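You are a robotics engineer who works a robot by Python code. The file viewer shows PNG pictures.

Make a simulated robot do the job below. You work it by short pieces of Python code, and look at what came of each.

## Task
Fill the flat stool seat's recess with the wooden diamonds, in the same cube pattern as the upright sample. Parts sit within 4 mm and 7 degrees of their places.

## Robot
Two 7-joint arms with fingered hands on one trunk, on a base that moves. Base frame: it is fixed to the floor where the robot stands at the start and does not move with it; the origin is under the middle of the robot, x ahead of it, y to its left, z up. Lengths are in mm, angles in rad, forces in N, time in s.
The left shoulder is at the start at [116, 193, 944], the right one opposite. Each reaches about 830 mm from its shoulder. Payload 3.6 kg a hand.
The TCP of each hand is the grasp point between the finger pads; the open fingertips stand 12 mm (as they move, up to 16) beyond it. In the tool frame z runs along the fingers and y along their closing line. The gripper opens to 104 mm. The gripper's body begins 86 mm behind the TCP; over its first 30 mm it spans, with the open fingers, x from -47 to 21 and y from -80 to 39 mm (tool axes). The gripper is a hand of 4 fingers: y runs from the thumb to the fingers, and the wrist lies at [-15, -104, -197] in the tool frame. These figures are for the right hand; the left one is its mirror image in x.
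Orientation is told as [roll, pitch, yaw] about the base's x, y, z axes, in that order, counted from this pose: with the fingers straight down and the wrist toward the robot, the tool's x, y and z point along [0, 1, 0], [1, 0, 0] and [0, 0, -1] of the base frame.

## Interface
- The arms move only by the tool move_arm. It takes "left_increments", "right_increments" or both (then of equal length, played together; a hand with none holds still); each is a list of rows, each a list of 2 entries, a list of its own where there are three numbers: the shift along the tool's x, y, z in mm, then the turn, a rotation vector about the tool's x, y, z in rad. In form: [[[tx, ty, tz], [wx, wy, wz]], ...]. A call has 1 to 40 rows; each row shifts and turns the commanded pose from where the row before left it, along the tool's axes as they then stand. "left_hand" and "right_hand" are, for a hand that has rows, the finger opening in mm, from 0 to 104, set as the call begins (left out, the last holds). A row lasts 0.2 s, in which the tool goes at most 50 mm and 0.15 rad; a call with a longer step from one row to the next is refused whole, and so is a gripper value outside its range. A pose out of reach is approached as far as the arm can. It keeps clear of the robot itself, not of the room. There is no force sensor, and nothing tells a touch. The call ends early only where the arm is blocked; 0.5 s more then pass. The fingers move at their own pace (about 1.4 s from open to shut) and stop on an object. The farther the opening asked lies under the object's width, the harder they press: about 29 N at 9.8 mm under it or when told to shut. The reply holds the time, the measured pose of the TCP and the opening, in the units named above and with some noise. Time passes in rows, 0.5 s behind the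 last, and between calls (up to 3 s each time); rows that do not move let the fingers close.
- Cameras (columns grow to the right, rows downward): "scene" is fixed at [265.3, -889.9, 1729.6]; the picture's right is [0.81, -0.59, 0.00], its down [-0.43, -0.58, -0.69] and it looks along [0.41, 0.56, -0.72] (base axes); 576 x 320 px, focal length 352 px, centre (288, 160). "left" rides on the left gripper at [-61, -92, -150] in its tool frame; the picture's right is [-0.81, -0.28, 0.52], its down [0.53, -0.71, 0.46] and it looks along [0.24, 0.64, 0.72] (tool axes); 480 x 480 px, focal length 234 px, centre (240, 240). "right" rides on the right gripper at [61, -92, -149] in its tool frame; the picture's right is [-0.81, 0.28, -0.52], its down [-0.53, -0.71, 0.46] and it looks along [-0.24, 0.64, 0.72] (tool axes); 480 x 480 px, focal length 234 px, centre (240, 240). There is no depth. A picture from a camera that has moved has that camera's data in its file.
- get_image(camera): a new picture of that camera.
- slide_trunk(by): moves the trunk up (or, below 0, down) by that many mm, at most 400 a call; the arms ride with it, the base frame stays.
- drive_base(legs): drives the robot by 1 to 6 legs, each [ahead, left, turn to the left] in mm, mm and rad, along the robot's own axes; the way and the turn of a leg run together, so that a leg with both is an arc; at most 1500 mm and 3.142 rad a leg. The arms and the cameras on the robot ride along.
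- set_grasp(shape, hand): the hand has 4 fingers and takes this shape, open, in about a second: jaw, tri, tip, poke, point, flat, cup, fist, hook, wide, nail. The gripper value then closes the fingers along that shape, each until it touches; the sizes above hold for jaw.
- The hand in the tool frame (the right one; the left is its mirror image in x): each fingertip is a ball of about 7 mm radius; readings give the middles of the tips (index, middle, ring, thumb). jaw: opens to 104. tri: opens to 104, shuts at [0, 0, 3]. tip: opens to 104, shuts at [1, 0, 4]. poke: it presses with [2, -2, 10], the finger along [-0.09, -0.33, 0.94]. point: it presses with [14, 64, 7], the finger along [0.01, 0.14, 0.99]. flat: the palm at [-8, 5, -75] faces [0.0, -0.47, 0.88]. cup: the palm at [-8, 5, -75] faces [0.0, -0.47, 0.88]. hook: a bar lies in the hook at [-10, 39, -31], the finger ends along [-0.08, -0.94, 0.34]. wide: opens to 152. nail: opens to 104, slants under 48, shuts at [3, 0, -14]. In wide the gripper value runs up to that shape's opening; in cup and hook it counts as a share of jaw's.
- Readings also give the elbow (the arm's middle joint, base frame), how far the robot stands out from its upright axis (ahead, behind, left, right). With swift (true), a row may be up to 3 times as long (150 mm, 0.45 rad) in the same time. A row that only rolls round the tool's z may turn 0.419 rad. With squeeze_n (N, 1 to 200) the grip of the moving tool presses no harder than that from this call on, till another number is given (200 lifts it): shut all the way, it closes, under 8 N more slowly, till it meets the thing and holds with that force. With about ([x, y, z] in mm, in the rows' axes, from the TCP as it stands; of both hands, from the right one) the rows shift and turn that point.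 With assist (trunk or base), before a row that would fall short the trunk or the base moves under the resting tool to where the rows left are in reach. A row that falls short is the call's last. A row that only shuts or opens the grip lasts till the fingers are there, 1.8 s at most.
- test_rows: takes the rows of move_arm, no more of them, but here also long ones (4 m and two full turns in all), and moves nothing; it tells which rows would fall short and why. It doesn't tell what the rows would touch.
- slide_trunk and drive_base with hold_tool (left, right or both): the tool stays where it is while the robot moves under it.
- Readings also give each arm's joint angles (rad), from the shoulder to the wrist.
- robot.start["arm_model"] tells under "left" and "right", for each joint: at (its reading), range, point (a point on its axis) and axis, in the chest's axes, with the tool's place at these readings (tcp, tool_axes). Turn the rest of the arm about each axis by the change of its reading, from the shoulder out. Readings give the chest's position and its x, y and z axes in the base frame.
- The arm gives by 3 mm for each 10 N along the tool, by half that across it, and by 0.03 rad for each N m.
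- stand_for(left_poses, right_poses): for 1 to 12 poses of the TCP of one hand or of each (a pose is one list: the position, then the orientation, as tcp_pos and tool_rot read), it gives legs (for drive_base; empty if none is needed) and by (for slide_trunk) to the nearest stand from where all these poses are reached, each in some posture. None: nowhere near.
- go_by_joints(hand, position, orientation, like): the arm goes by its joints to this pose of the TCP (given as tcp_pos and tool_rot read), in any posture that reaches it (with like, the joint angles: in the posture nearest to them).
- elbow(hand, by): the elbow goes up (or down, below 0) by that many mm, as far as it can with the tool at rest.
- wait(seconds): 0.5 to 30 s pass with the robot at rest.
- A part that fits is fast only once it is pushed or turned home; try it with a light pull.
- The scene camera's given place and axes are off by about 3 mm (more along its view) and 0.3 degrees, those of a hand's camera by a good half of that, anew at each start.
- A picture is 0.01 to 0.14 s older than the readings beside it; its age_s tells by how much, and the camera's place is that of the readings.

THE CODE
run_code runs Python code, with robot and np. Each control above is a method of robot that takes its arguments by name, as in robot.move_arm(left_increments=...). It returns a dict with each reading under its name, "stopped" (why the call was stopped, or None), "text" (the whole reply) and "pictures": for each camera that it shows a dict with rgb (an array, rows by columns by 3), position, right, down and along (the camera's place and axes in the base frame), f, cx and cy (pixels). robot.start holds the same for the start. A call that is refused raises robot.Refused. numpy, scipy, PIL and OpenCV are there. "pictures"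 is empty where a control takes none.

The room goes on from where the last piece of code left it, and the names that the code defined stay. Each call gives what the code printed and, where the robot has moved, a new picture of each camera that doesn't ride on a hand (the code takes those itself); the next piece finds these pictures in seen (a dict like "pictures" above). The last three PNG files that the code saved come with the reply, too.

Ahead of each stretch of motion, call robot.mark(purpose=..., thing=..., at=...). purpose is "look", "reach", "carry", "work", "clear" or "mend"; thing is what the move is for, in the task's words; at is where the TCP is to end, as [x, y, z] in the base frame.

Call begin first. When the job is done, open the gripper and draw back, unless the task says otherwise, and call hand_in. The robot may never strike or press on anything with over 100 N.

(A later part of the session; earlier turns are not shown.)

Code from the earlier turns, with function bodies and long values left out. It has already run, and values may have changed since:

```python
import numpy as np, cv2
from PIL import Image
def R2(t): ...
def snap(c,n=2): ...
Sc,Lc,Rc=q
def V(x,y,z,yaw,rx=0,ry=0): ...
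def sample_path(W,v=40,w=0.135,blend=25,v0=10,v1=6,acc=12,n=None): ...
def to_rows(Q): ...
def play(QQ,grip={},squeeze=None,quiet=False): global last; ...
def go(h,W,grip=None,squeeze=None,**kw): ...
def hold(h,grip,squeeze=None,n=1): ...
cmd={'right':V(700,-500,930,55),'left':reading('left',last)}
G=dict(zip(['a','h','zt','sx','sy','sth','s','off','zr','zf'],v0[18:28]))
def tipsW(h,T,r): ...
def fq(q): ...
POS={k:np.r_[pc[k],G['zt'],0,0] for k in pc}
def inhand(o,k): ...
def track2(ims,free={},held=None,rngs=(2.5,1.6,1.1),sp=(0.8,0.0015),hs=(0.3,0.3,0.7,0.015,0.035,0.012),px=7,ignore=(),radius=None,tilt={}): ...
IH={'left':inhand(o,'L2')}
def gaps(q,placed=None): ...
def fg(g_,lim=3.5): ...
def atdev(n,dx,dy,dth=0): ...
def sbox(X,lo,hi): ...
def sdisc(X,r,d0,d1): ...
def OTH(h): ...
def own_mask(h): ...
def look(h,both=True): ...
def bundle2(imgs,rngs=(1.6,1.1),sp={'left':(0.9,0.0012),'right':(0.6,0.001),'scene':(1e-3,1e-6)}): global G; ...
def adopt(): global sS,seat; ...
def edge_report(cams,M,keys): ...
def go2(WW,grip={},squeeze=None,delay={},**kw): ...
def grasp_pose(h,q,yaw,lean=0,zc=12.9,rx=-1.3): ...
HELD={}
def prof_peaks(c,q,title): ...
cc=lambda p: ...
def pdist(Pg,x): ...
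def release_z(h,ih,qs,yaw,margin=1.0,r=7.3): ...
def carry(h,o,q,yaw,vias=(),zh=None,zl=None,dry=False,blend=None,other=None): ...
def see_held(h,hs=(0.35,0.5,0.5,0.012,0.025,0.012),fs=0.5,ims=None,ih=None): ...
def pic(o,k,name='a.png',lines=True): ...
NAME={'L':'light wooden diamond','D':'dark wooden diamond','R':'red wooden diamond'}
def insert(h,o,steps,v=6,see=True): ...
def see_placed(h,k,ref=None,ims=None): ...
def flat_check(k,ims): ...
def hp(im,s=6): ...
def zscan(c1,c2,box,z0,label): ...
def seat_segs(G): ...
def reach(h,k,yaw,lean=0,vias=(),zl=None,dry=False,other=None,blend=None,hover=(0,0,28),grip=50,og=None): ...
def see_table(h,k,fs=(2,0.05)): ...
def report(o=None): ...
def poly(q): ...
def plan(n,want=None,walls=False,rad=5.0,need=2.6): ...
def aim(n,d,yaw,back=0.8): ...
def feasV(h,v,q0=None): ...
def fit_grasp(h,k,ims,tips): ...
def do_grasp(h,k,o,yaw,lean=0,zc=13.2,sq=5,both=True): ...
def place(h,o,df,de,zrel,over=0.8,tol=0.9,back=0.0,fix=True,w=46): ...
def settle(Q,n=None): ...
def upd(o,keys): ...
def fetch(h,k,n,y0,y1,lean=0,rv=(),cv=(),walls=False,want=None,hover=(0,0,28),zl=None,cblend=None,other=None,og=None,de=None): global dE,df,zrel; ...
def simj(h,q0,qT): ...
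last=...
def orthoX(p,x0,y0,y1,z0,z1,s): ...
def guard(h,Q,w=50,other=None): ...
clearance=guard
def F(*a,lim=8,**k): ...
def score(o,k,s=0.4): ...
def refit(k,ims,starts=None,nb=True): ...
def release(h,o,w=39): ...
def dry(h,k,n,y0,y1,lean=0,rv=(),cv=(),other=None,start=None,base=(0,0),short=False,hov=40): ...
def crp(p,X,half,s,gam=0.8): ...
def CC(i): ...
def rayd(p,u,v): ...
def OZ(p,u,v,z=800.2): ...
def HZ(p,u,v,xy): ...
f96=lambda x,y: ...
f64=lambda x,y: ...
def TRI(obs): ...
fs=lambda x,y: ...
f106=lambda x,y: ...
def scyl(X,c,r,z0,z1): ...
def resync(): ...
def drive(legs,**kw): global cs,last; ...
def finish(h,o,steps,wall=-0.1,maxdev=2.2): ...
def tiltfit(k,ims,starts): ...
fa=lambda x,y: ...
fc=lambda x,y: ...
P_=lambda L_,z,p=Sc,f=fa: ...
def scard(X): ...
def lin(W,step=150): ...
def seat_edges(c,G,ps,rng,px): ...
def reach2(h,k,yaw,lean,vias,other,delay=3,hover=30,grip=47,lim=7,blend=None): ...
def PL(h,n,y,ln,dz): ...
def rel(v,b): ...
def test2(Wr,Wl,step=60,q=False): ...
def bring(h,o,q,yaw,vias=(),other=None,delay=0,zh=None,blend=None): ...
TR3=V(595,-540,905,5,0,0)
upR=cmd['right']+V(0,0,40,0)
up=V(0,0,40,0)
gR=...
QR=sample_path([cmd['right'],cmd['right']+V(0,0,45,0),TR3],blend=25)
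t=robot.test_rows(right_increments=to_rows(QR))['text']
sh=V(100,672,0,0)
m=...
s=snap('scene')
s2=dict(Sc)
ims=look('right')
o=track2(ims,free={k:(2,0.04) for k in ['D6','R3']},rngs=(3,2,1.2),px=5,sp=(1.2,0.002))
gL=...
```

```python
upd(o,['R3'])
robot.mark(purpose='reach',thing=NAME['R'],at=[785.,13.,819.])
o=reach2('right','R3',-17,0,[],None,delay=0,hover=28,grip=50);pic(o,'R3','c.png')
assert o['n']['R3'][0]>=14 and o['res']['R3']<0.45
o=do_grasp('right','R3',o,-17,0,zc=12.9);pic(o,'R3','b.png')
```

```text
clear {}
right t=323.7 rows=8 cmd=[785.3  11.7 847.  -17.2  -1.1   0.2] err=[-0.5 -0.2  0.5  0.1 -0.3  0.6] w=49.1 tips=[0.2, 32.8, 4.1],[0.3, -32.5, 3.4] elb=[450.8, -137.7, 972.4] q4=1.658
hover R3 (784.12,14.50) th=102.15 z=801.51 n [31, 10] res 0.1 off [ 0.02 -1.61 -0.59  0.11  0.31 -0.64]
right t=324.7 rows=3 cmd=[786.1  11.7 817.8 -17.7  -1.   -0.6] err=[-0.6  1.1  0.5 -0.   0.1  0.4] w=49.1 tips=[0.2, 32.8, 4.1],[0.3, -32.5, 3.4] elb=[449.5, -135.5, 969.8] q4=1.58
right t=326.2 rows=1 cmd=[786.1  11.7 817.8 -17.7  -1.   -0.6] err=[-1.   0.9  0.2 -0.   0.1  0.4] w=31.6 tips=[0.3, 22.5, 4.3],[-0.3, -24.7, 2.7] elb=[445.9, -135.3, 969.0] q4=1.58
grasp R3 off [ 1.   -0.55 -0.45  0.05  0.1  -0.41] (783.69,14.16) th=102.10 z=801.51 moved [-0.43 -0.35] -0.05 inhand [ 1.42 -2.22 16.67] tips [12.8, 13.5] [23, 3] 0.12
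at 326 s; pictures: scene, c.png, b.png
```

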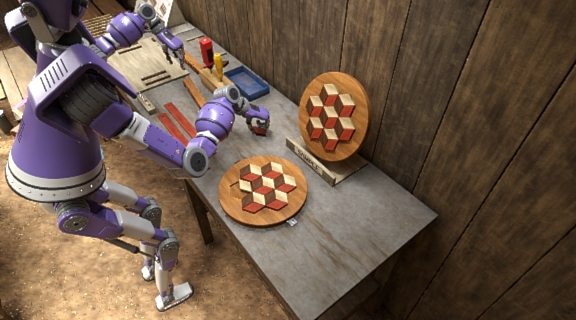

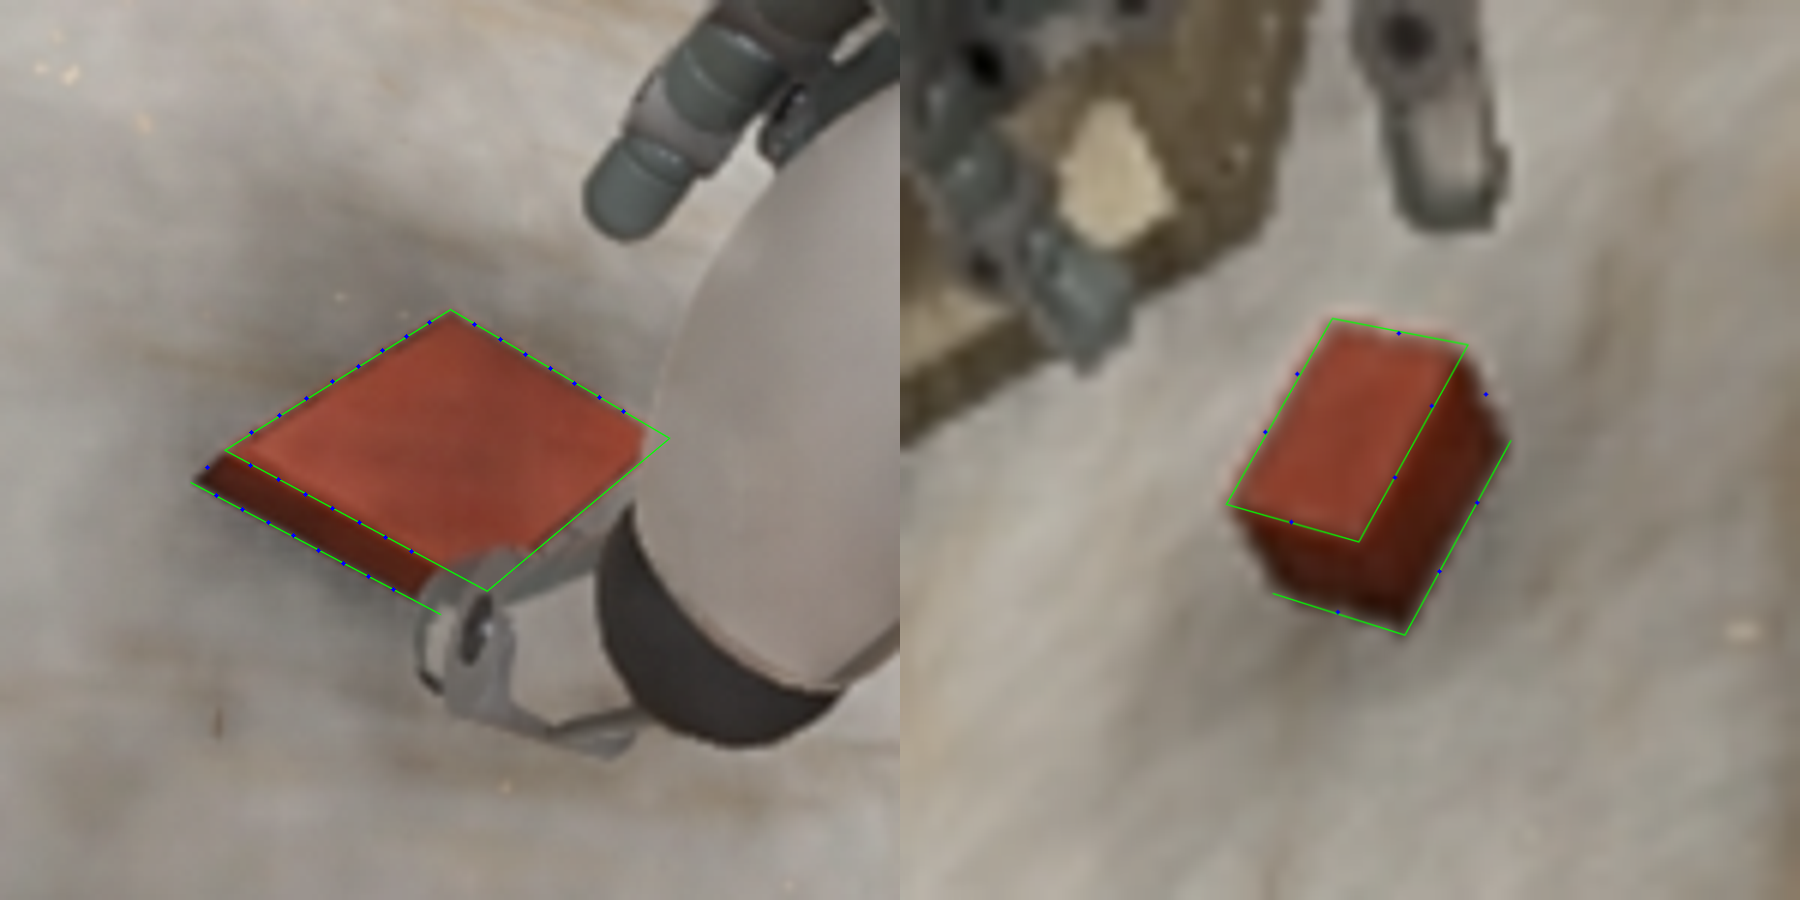

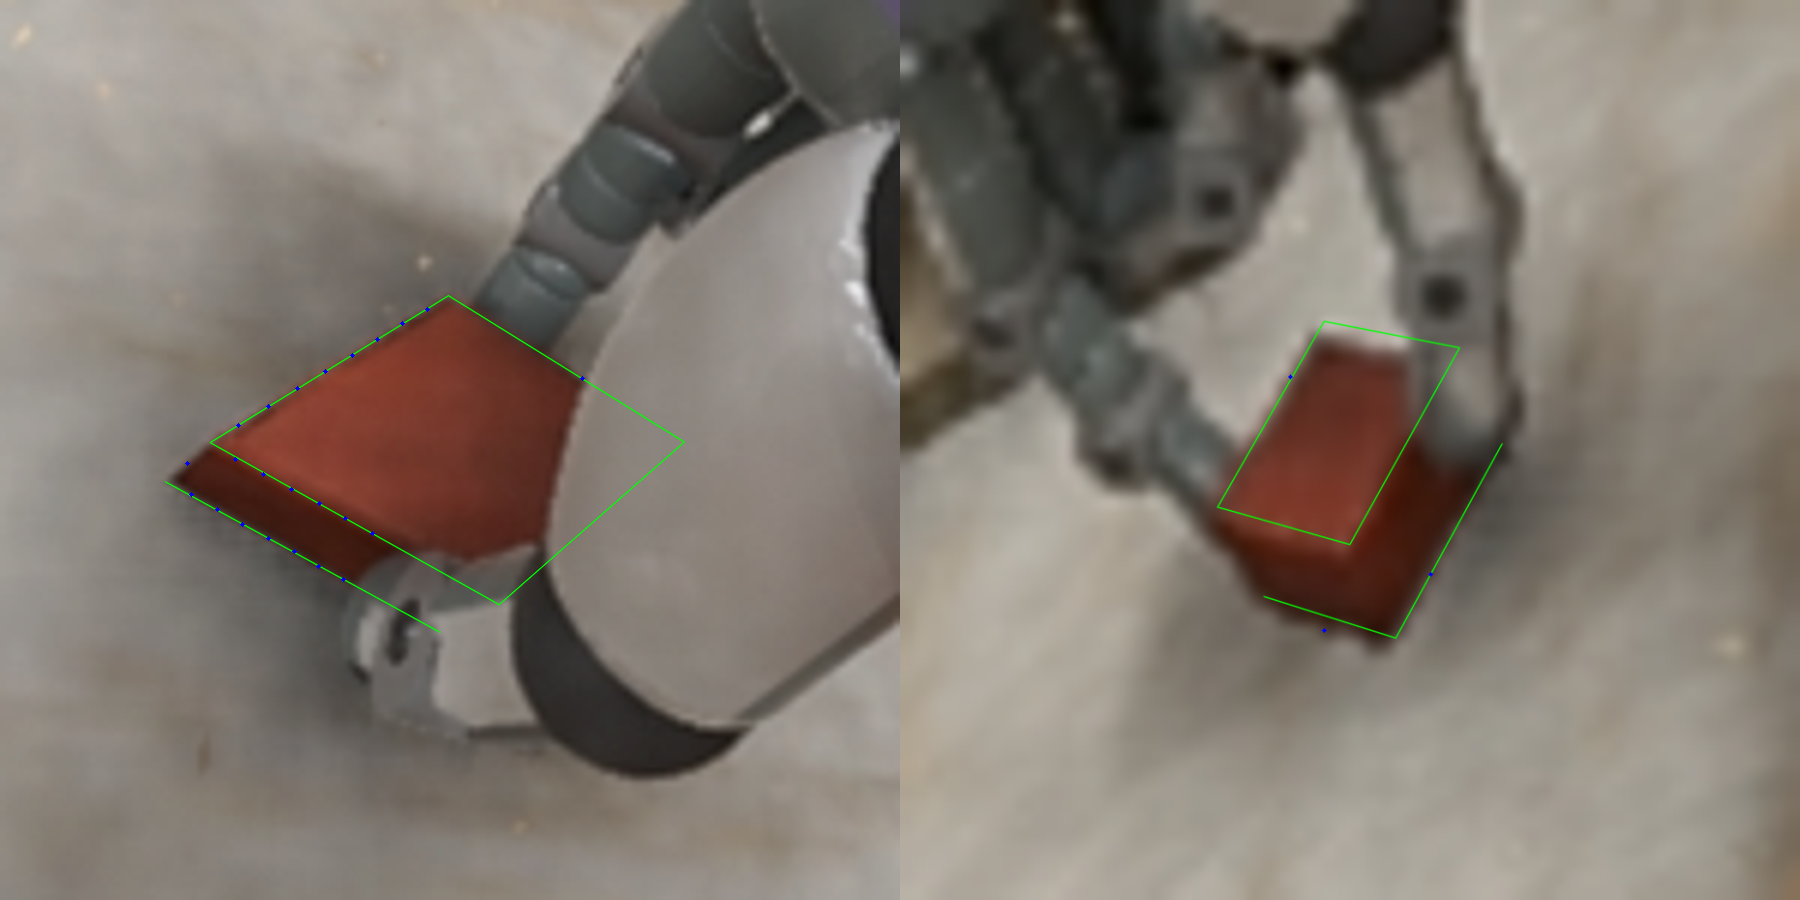

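```python
TR4=V(645,20,905,28,-1.0,-0.6);up_=cmd['right'].copy();up_[2]=890
QR=sample_path([cmd['right'],up_,TR4],blend=35,v0=5);t=robot.test_rows(right_increments=to_rows(QR))['text'];print(t[:100],clearance('right',QR,36,[cmd['left']]));assert t.startswith('every')
def legs_for(pts):
    p=np.array([last['chest position'][0]-34,last['chest position'][1]+2]);hd=last['robot x, y, heading'][2];out=[];tot=[np.zeros(2)]
    for q in pts:
        d=np.array(q,float)-p;out.append([*[float(x) for x in R2(-hd)@d],0.]);p=np.array(q,float);tot.append(tot[-1]+d)
    return out,np.array(tot)
def ride_clear(tot,poses):
    return min(min(list(clearance(h,[v+V(*(a+(b-a)*f),0,0)],45).values())+[99]) for a,b in zip(tot[:-1],tot[1:]) for f in np.linspace(0,1,15) for h,v in poses)
legs,tot=legs_for([(205,175),(205,265),(250,415)]);m=ride_clear(tot,[('right',TR4),('left',cmd['left'])]);print(legs,m);assert m>20
robot.mark(purpose='carry',thing=NAME['R'],at=[float(x) for x in TR4[:3]]);play({'right':QR});POS.pop('R3');assert last['right_width']>25
robot.mark(purpose='reach',thing=NAME['D'],at=[907.,537.,819.]);drive(legs)
ims=look('left');Image.fromarray(np.hstack([p['rgb'] for p in ims])).resize((1920,960),Image.LANCZOS).save('b.png')
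o=track2(ims,free={'D6':(2,0.04)},rngs=(3,2,1.2),px=5,sp=(1.2,0.002));print(fq(o['ps']['D6']),fq(POS['D6']),o['n']['D6'],o['res']['D6'])
```

```text
every row is in reach
right fingertips at the last pose, as now bent (base frame): [[663.0, 30.0, 90 {}
[[-31.166992765598366, 63.73059361051909, 0.0], [-1.0799740801866236, 89.99352007775963, 0.0], [43.19680323856877, 150.52918716969268, 0.0]] 58
right t=328.9 rows=11 cmd=[645.   20.  905.   28.   -1.   -0.6] err=[-2.6 -0.5 -0.3 -0.2 -0.7 -0. ] w=30.8 tips=[0.3, 22.5, 4.3],[-0.3, -24.7, 2.7] elb=[384.4, -252.8, 988.6] q4=2.292
base [245.7   415.2    -0.008] chest [281.7, 412.8, 1242.7] stopped None t 332.9 {'right': array([656.6, 322.8, 904.4,  27.8,  -1. ,  -0.6]), 'left': array([692.2, 817.5, 905.9, -59.7,   0. ,   0. ])}
(907.21,536.08) th=-0.08 z=801.51 (906.04,537.88) th=0.55 z=801.51 [12, 13] 0.16577369678545886
at 333 s; pictures: scene, b.png
```

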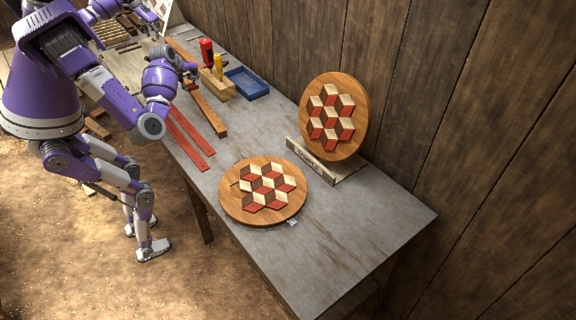

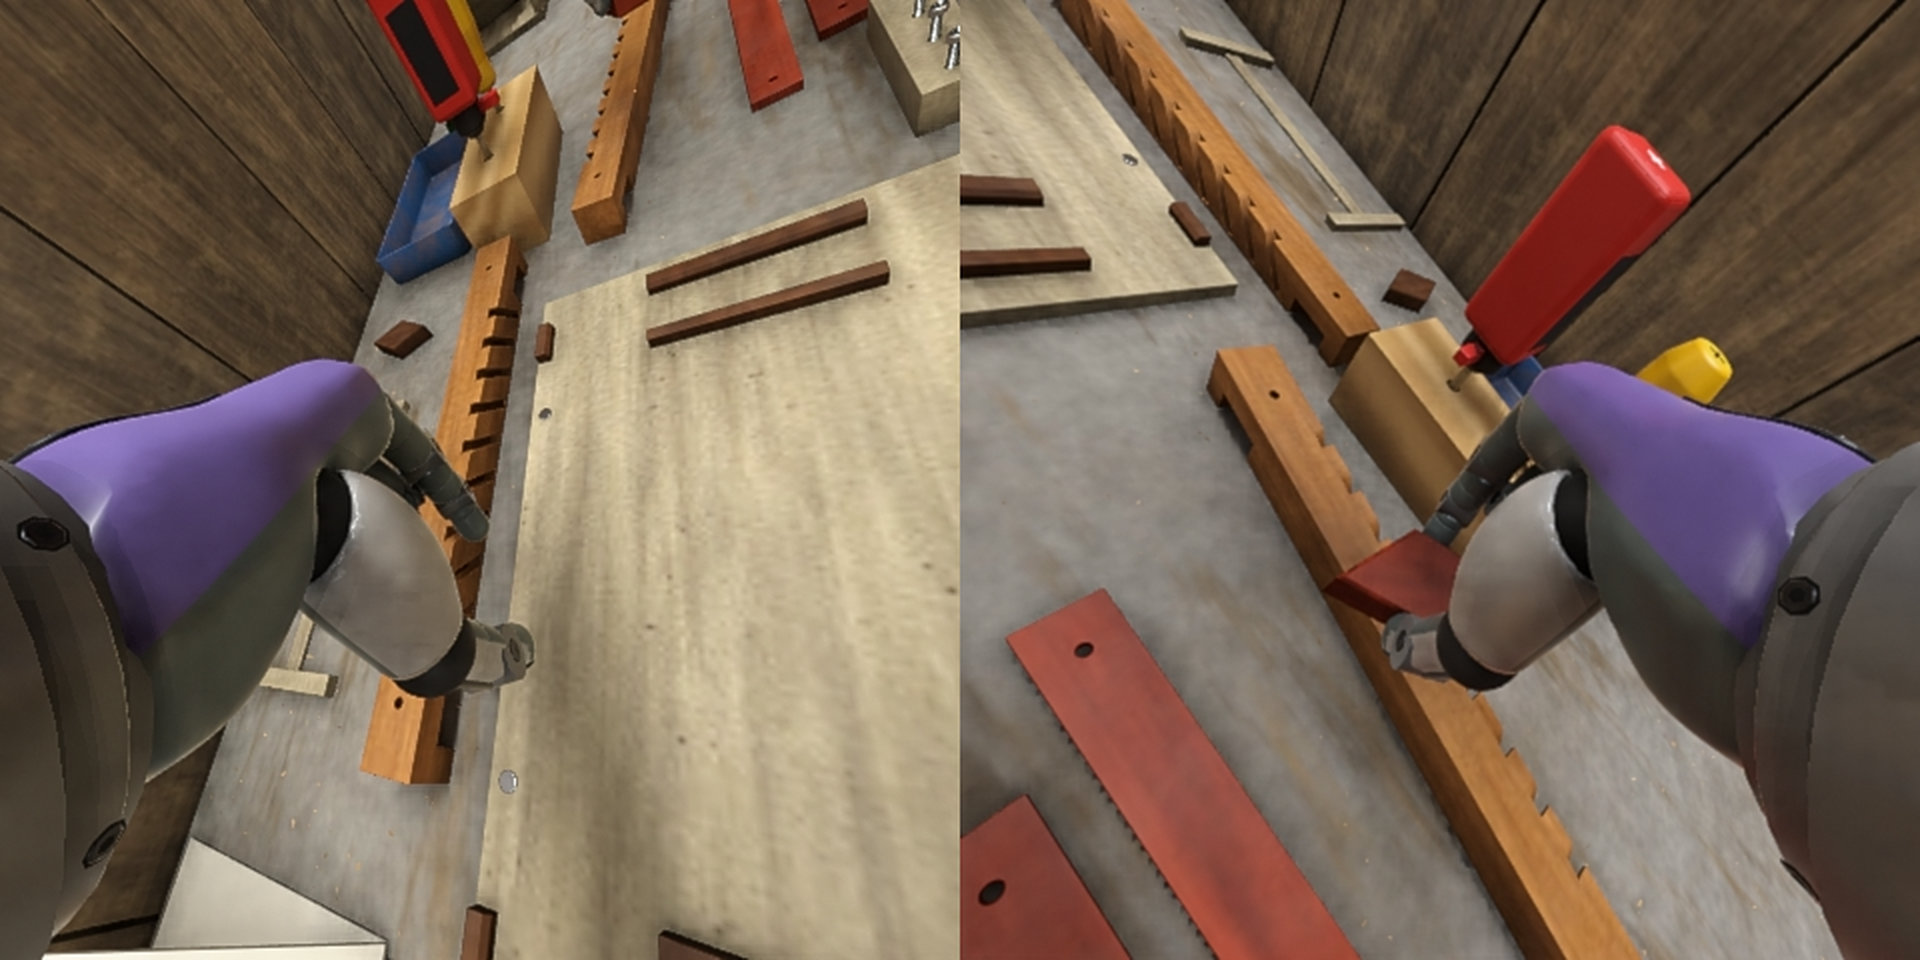

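```python
upd(o,['D6'])
o=reach2('left','D6',-60,12,[V(880,570,885,-60,-1,12)],None,delay=0,hover=28,grip=48);pic(o,'D6','c.png')
assert o['n']['D6'][0]>=14 and o['res']['D6']<0.45
o=do_grasp('left','D6',o,-60,12,zc=12.9);pic(o,'D6','b.png')
```

```text
clear {'wall': 53, 'tray': 51, 'bar2': 46, 'jig': 45}
left t=335.7 rows=13 cmd=[909.  536.3 848.5 -60.1  -1.3  12.2] err=[-2.   0.4  0.6  0.1 -0.1  0.3] w=45.8 tips=[0.1, 31.4, 3.9],[0.0, -31.4, 3.8] elb=[547.0, 662.1, 1044.7] q4=0.932
hover D6 (907.12,536.54) th=0.53 z=801.51 n [34, 13] res 0.23 off [ 0.47  0.03  1.44 -0.21  0.17 -0.23]
left t=336.6 rows=3 cmd=[907.6 535.  819.5 -59.7  -1.1  11.8] err=[-0.   1.3  0.9 -0.2  0.1  0.6] w=45.8 tips=[0.1, 31.4, 3.9],[0.0, -31.4, 3.8] elb=[545.6, 656.6, 1045.1] q4=0.829
left t=337.9 rows=1 cmd=[907.6 535.  819.5 -59.7  -1.1  11.8] err=[ 2.4  0.   1.3 -0.2  0.   0.5] w=29.9 tips=[-0.8, 22.4, 3.9],[-0.4, -24.0, 3.3] elb=[545.6, 656.6, 1045.1] q4=0.831
grasp D6 off [-0.61 -0.26 -0.24  0.15  0.05 -0.52] (907.67,536.24) th=-0.09 z=801.51 moved [ 0.55 -0.3 ] -0.62 inhand [-3.87 -1.55 17.79] tips [14.7, 14.4] [24, 10] 0.19
at 338 s; pictures: scene, c.png, b.png
```

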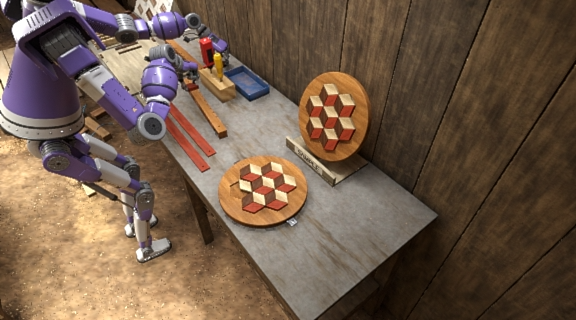

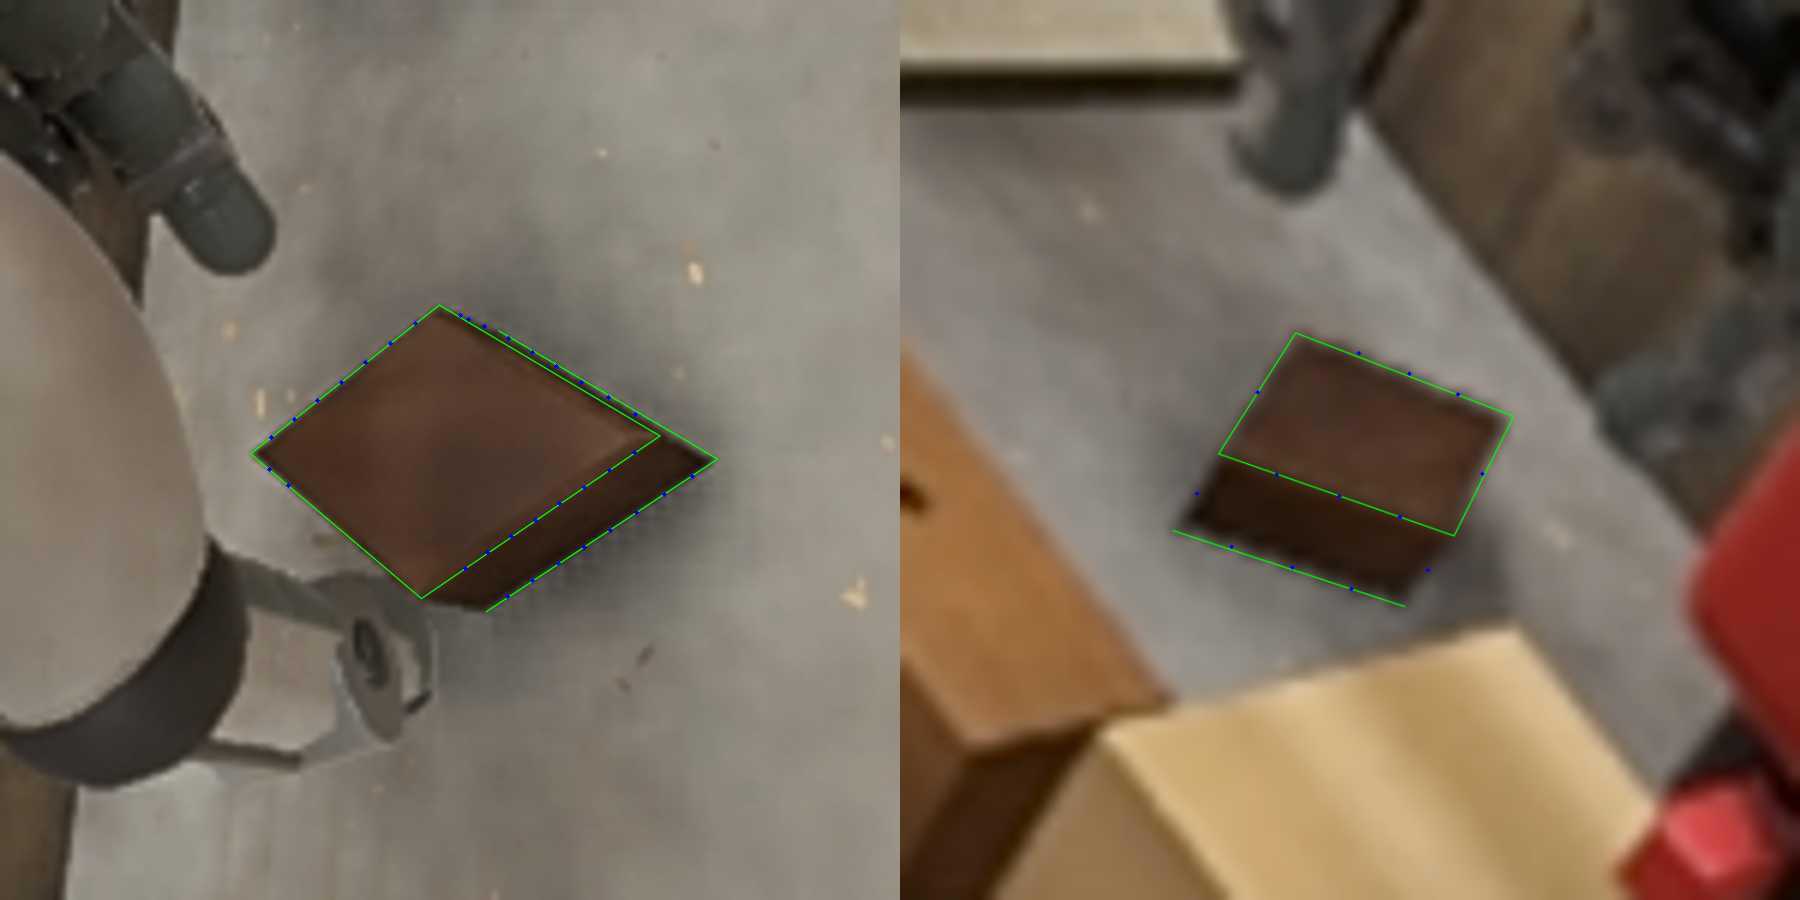

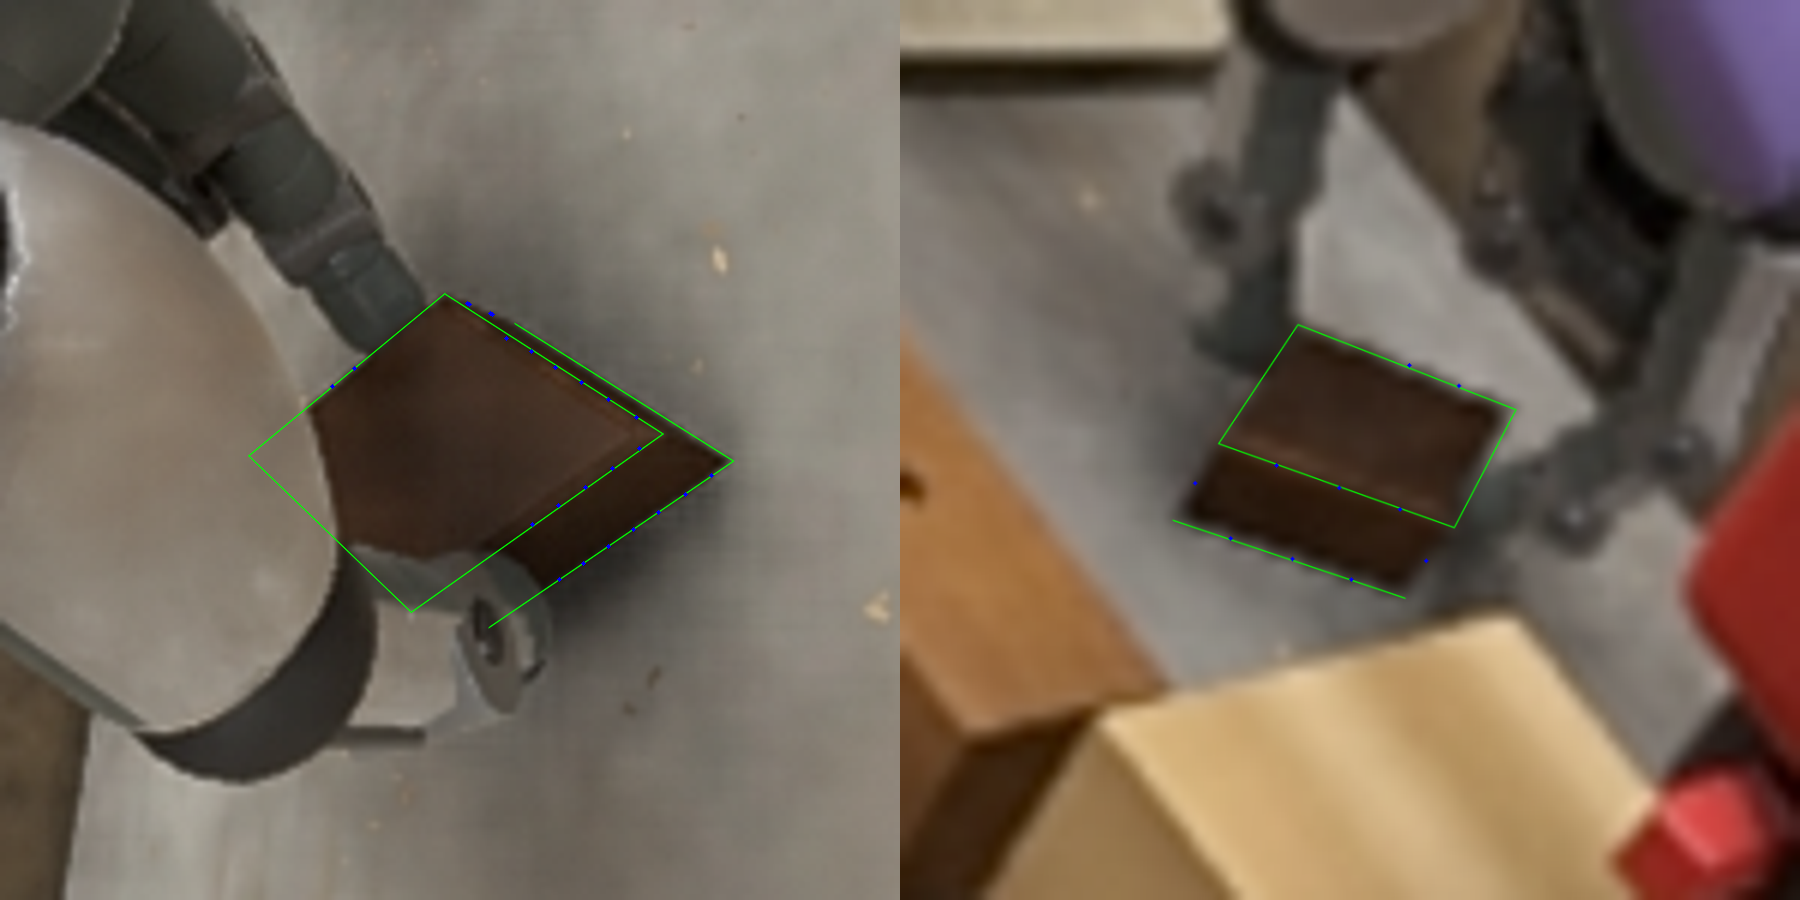

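```python
robot.mark(purpose='mend',thing=NAME['D'],at=[float(x) for x in cmd['left'][:3]-[0,0,2.2]])
HELD.pop('left');hold('left',38)
go('left',[cmd['left']+V(0,0,-2.2,0)],v=2,v0=2,v1=1,acc=2);hold('left',0,squeeze=5)
o=fit_grasp('left','D6',look('left'),last['left_fingertips']);IH['left']=inhand(o,'D6');HELD['left']='D6';upd(o,['D6'])
print(fq(o['ps']['D6']),IH['left'][0].round(2),[round(float(X[2]-G['zt']),1) for X in tipsW('left',o['T'],last)],o['n']['D6'],o['res']['D6']);pic(o,'D6','b.png')
```

```text
left t=339.0 rows=1 cmd=[907.6 535.  819.5 -59.7  -1.1  11.8] err=[ 2.3  0.1  0.9 -0.1  0.1  0.5] w=38.1 tips=[-0.1, 25.5, 4.8],[0.4, -27.2, 2.8] elb=[541.9, 655.8, 1043.9] q4=0.831
left t=339.8 rows=2 cmd=[907.6 535.  817.3 -59.7  -1.1  11.8] err=[ 1.4  0.7  0.6 -0.1  0.1  0.5] w=38.7 tips=[-0.1, 25.5, 4.8],[0.4, -27.2, 2.8] elb=[544.6, 653.4, 1044.5] q4=0.82
left t=340.9 rows=1 cmd=[907.6 535.  817.3 -59.7  -1.1  11.8] err=[ 1.2  0.7  0.3 -0.1  0.1  0.5] w=30.3 tips=[-0.7, 21.8, 3.6],[-0.3, -23.9, 3.3] elb=[544.6, 653.4, 1044.5] q4=0.82
(906.74,536.32) th=0.49 z=801.51 [-3.36 -2.13 14.41] [11.6, 11.1] [23, 9] 0.2116493927170499
at 341 s; pictures: scene, b.png
```

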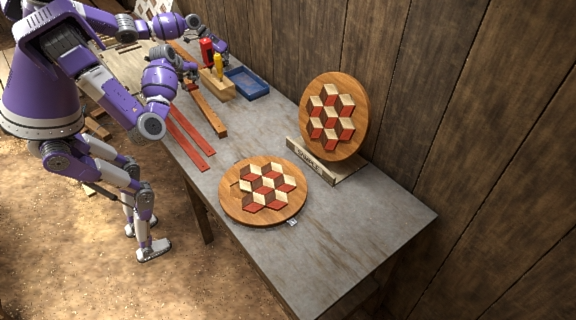

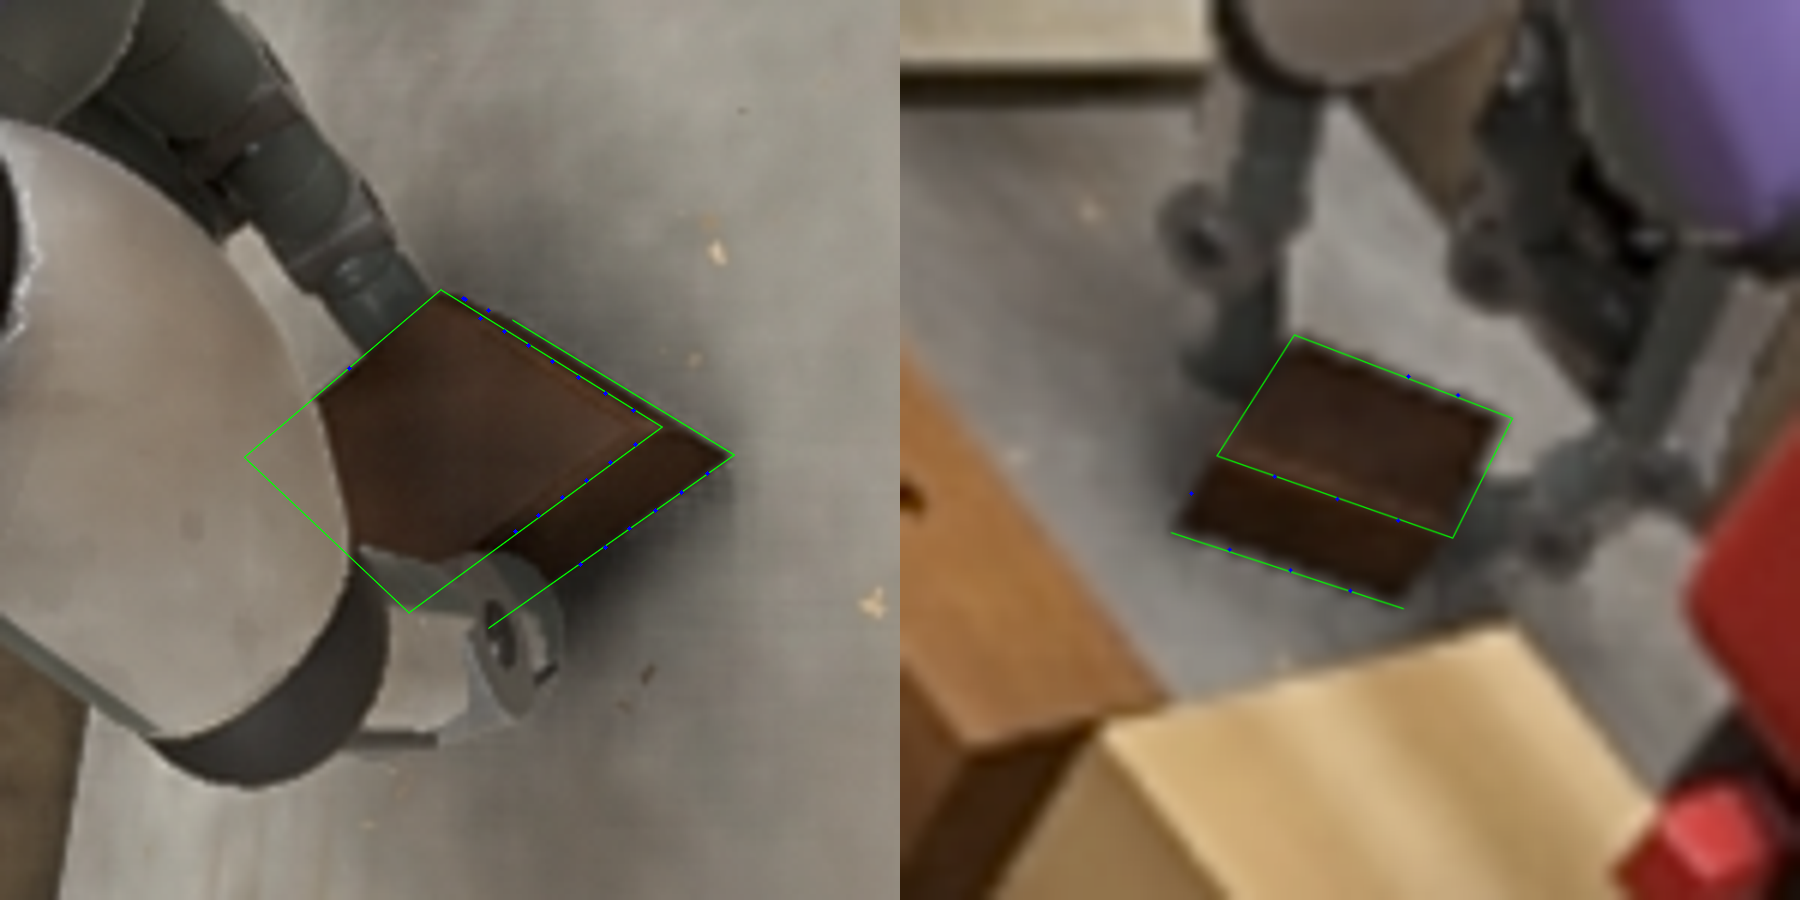

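```python
TL4=V(690,800,905,-58,-1.1,11.8);up_=cmd['left'].copy();up_[2]=895
QL=sample_path([cmd['left'],up_,TL4],blend=35,v0=5);t=robot.test_rows(left_increments=to_rows(QL))['text'];c=clearance('left',QL,36,[cmd['right']]);print(t[:100],c);assert t.startswith('every') and min(c.values())>15
legs,tot=legs_for([(203,268),(150,-395)]);m=ride_clear(tot,[('right',cmd['right']),('left',TL4)]);print(legs,m);assert m>20
robot.mark(purpose='carry',thing=NAME['D'],at=[558.,-188.,846.]);play({'left':QL});POS.pop('D6');assert last['left_width']>25 and last['right_width']>25
drive(legs);print(last['left_width'],last['right_width'])
ims=look('right');Image.fromarray(np.hstack([p['rgb'] for p in ims])).resize((1920,960),Image.LANCZOS).save('b.png')
o=track2(ims,free={k:(0.7,0.015) for k in ['L7','R1','D5']},held=('R3',IH['right']),hs=(0.35,0.5,0.5,0.012,0.04,0.012),rngs=(4,2.5,1.6,1.1),sp=(2,0.003));o['ims']=ims
print(o['dc'].round(4),o['res']['seat'],o['n']['seat'],fq(o['ps']['R3']),np.r_[o['d'][:3],np.degrees(o['d'][3:])].round(2),o['res']['R3'],o['n']['R3'],(cmd['right']-o['tool']).round(2));report(o);upd(o,['L7','D5'])
for d in [(0,0),(0.6,0),(1,-0.3),(-6,1.5),(-7,1.8)]: print(d,fg(gaps(atdev('SW.R',*d))))
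```

```text
every row is in reach
left fingertips at the last pose, as now bent (base frame): [[702.0, 782.0, 90 {'wall': 54, 'tray': 55, 'bar2': 52, 'jig': 49}
[[-43.915369428456685, -148.2560633767205, 0.0], [-47.69436058486427, -663.4027795904996, 0.0]] 57
left t=344.3 rows=14 cmd=[690.  800.  905.  -58.   -1.1  11.8] err=[ 0.   2.1  0.3 -0.2  0.1  0.5] w=32.0 tips=[-0.7, 21.8, 3.6],[-0.3, -23.9, 3.3] elb=[322.5, 862.8, 1055.7] q4=1.737
base [ 148.9   -396.4     -0.014] chest [183.7, -395.2, 1241.9] stopped None t 352.2 {'right': array([ 557.7, -487.2,  904.2,   27.7,   -1. ,   -0.6]), 'left': array([592.8, -10.7, 905.1, -58.2,  -1.1,  11.8])}
30.3 29.4
[-0.1785  1.7583  0.5082  0.0013 -0.0001  0.0012  1.3273 -0.8642 -0.6736 -0.0005  0.0006 -0.0008] 0.14144910469440822 [18, 25] (554.23,-485.84) th=148.30 z=886.58 tilt=(-0.0,-0.6) [-0.42 -0.18 -0.01  0.23 -0.05 -0.7 ] 0.5989046128810701 [30, 0] [ 1.37 -1.5   0.88 -0.05  0.87 -0.13]
   NE.L  L2 [ 0.8 -0.3 -0.2] ([7, 4], 0.34)
   NE.R  R6 [ 0.5 -0.3  0. ] ([8, 4], 0.31)
   NE.D  D1 [ 0.2 -0.3  0. ] ([3, 6], 0.35)
   E.L   L3 [ 0.7 -0.1  0. ] ([10, 5], 0.22)
   E.R   R7 [ 0.4 -0.1 -0.6] ([14, 5], 0.6)
   E.D   D2 [ 0.3 -0.4  0. ] ([6, 6], 0.35)
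   NW.L  L4 [ 0.1 -0.5  1.3] ([5, 6], 0.13)
   NW.R  R4 [-0.3 -0.8  0.6] ([6, 3], 0.34)
   NW.D  D3 [ 0.8 -1.   0.2] ([4, 7], 0.44)
   C.L   L5 [ 1.  -0.3  0.6] ([4, 4], 0.1)
   C.R   R5 [ 0.2 -0.3  0.2] ([5, 4], 0.32)
   C.D   D4 [ 1.4 -0.6  0. ] ([6, 10], 0.45)
   W.L   L1 [0.5 0.2 1.5] ([6, 5], 0.14)
   W.R   R1 [ 1.9 -0.7  0.2] ([13, 6], 0.17)
   SE.L  L6 [ 1.6 -0.2  0.1] ([9, 5], 0.23)
   SE.R  R2 [-0.3 -0.2  0. ] ([21, 8], 0.42)
   SE.D  D5 [ 2.1 -0.6  0. ] ([7, 17], 0.36)
   W.D   D7 [ 0.6 -0.8  0.7] ([6, 14], 0.43)
   SW.L  L7 [-3.8 -0.7  2.5] ([20, 16], 0.38)
(0, 0) C.R:1.35 C.D:2.93 SE.L:2.84 SE.D:1.49 SW.L:-3.09 w4:1.00 w5:0.53 w6:0.53
(0.6, 0) C.R:1.35 C.D:2.41 SE.L:2.32 SE.D:1.49 SW.L:-3.60 w4:1.52 w5:1.05 w6:1.05
(1, -0.3) C.R:1.05 C.D:1.92 SE.L:1.83 SE.D:1.19 SW.L:-3.78 w4:2.02 w5:1.25 w6:1.25
(-6, 1.5) SE.D:2.99 SW.L:1.33 w4:-1.03 w5:-3.91 w6:1.97
(-7, 1.8) SE.D:3.29 SW.L:2.05 w4:-1.33 w5:-4.63 w6:2.27
at 352 s; pictures: scene, b.png
```

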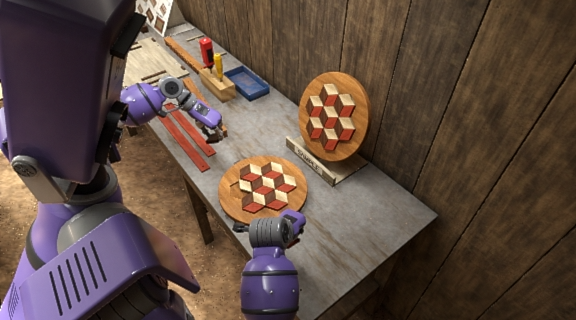

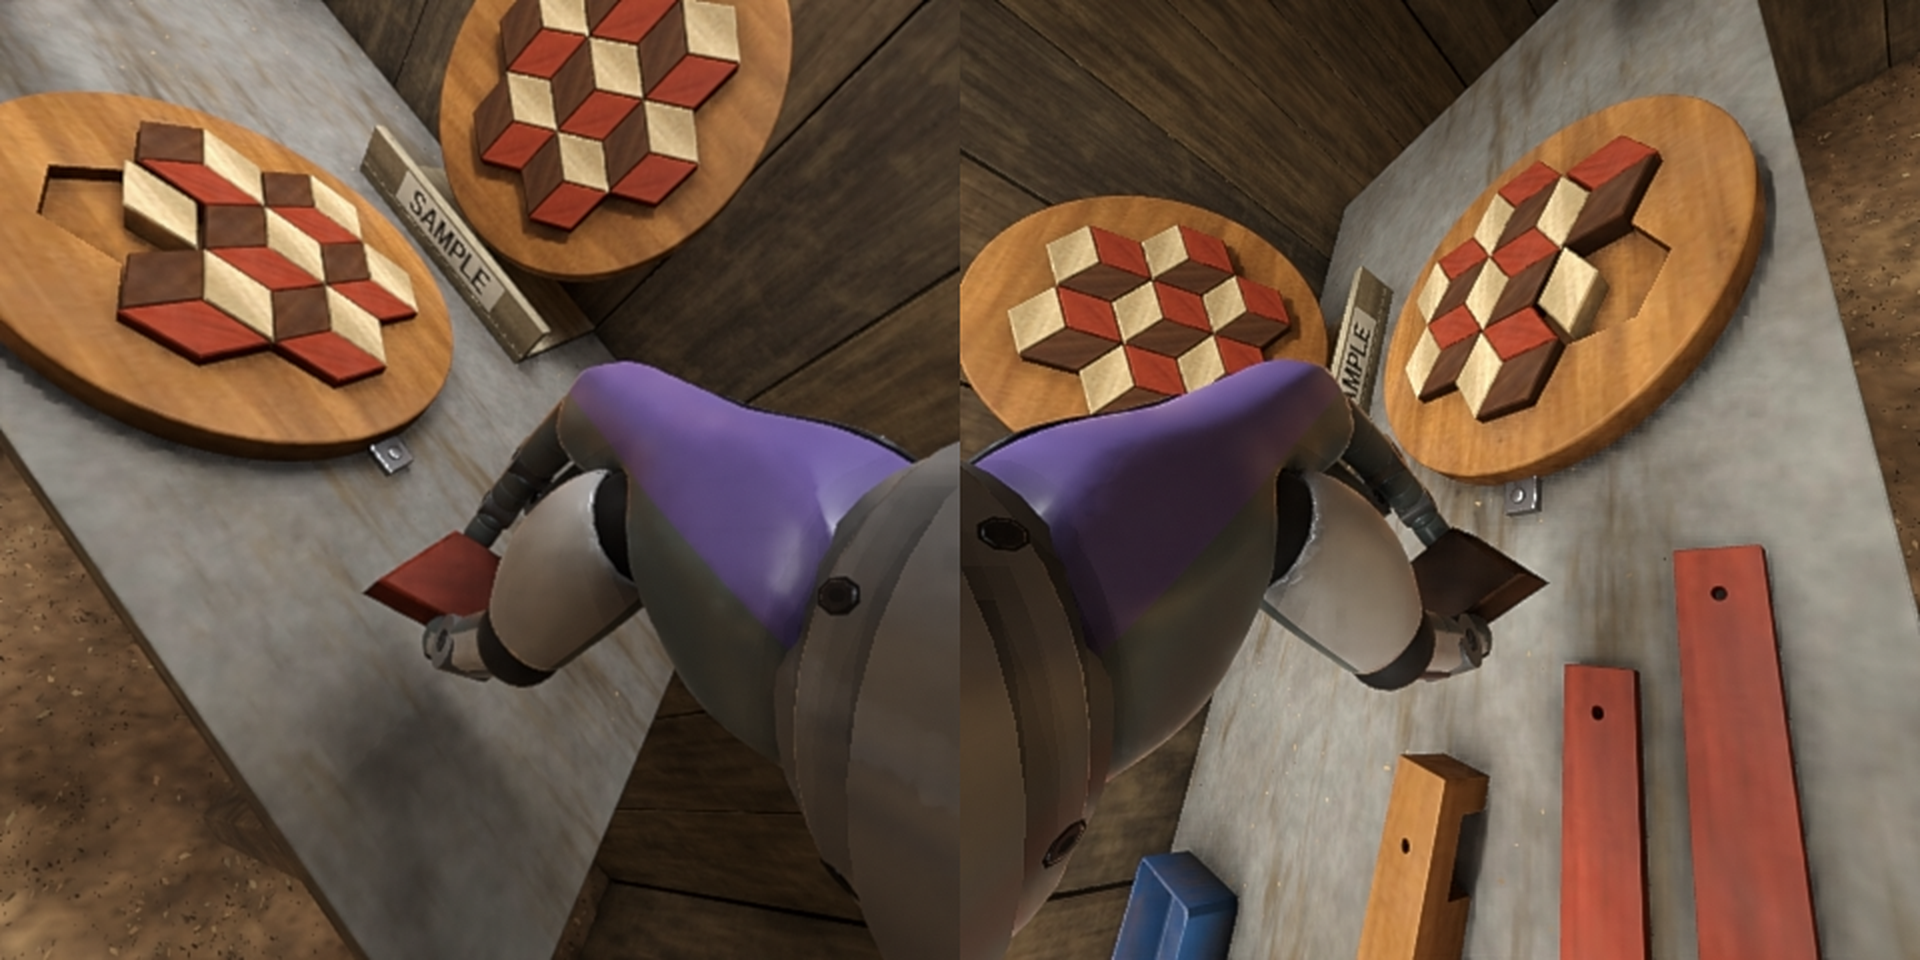

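```python
n='SW.R';dE=(-7,1.8);df=(1.5,-0.5)
o=bring('right',o,atdev(n,*dE),32)
zrel=release_z('right',inhand(o,'R3'),[atdev(n,*dE),atdev(n,*df)],32);print('zrel',zrel-G['zf']);pic(o,'R3')
```

```text
clear {}
right t=354.8 rows=11 cmd=[ 556.2 -224.6  856.7   31.8   -0.2   -0.4] err=[-2.   0.3  1.7  0.1 -0.6 -0.1] w=31.2 tips=[-0.6, 21.8, 3.9],[0.9, -25.3, 2.7] elb=[373.2, -556.3, 975.8] q4=1.696
held R3 dev [-7.18  1.03 -1.55] z-zf 23.98 tilt [-0.5  0.3] d [ 0.04 -0.09  0.2   0.26 -0.15  1.6 ] n [28, 28] res 0.32 off [ 1.39 -0.88 -1.75 -0.11  0.6   0.07]
   gaps SE.D:1.69 SW.L:2.52 w4:-1.22 w5:-5.45 w6:1.58 | nb {'C.D': [1.4, -0.6, 0.0], 'SE.L': [1.6, -0.2, 0.1], 'SE.R': [-0.3, -0.2, 0.0], 'SE.D': [2.1, -0.6, 0.0], 'SW.L': [-3.7, -0.6, 2.7]}
zrel 11.31851106343072
at 355 s; pictures: scene, a.png
```

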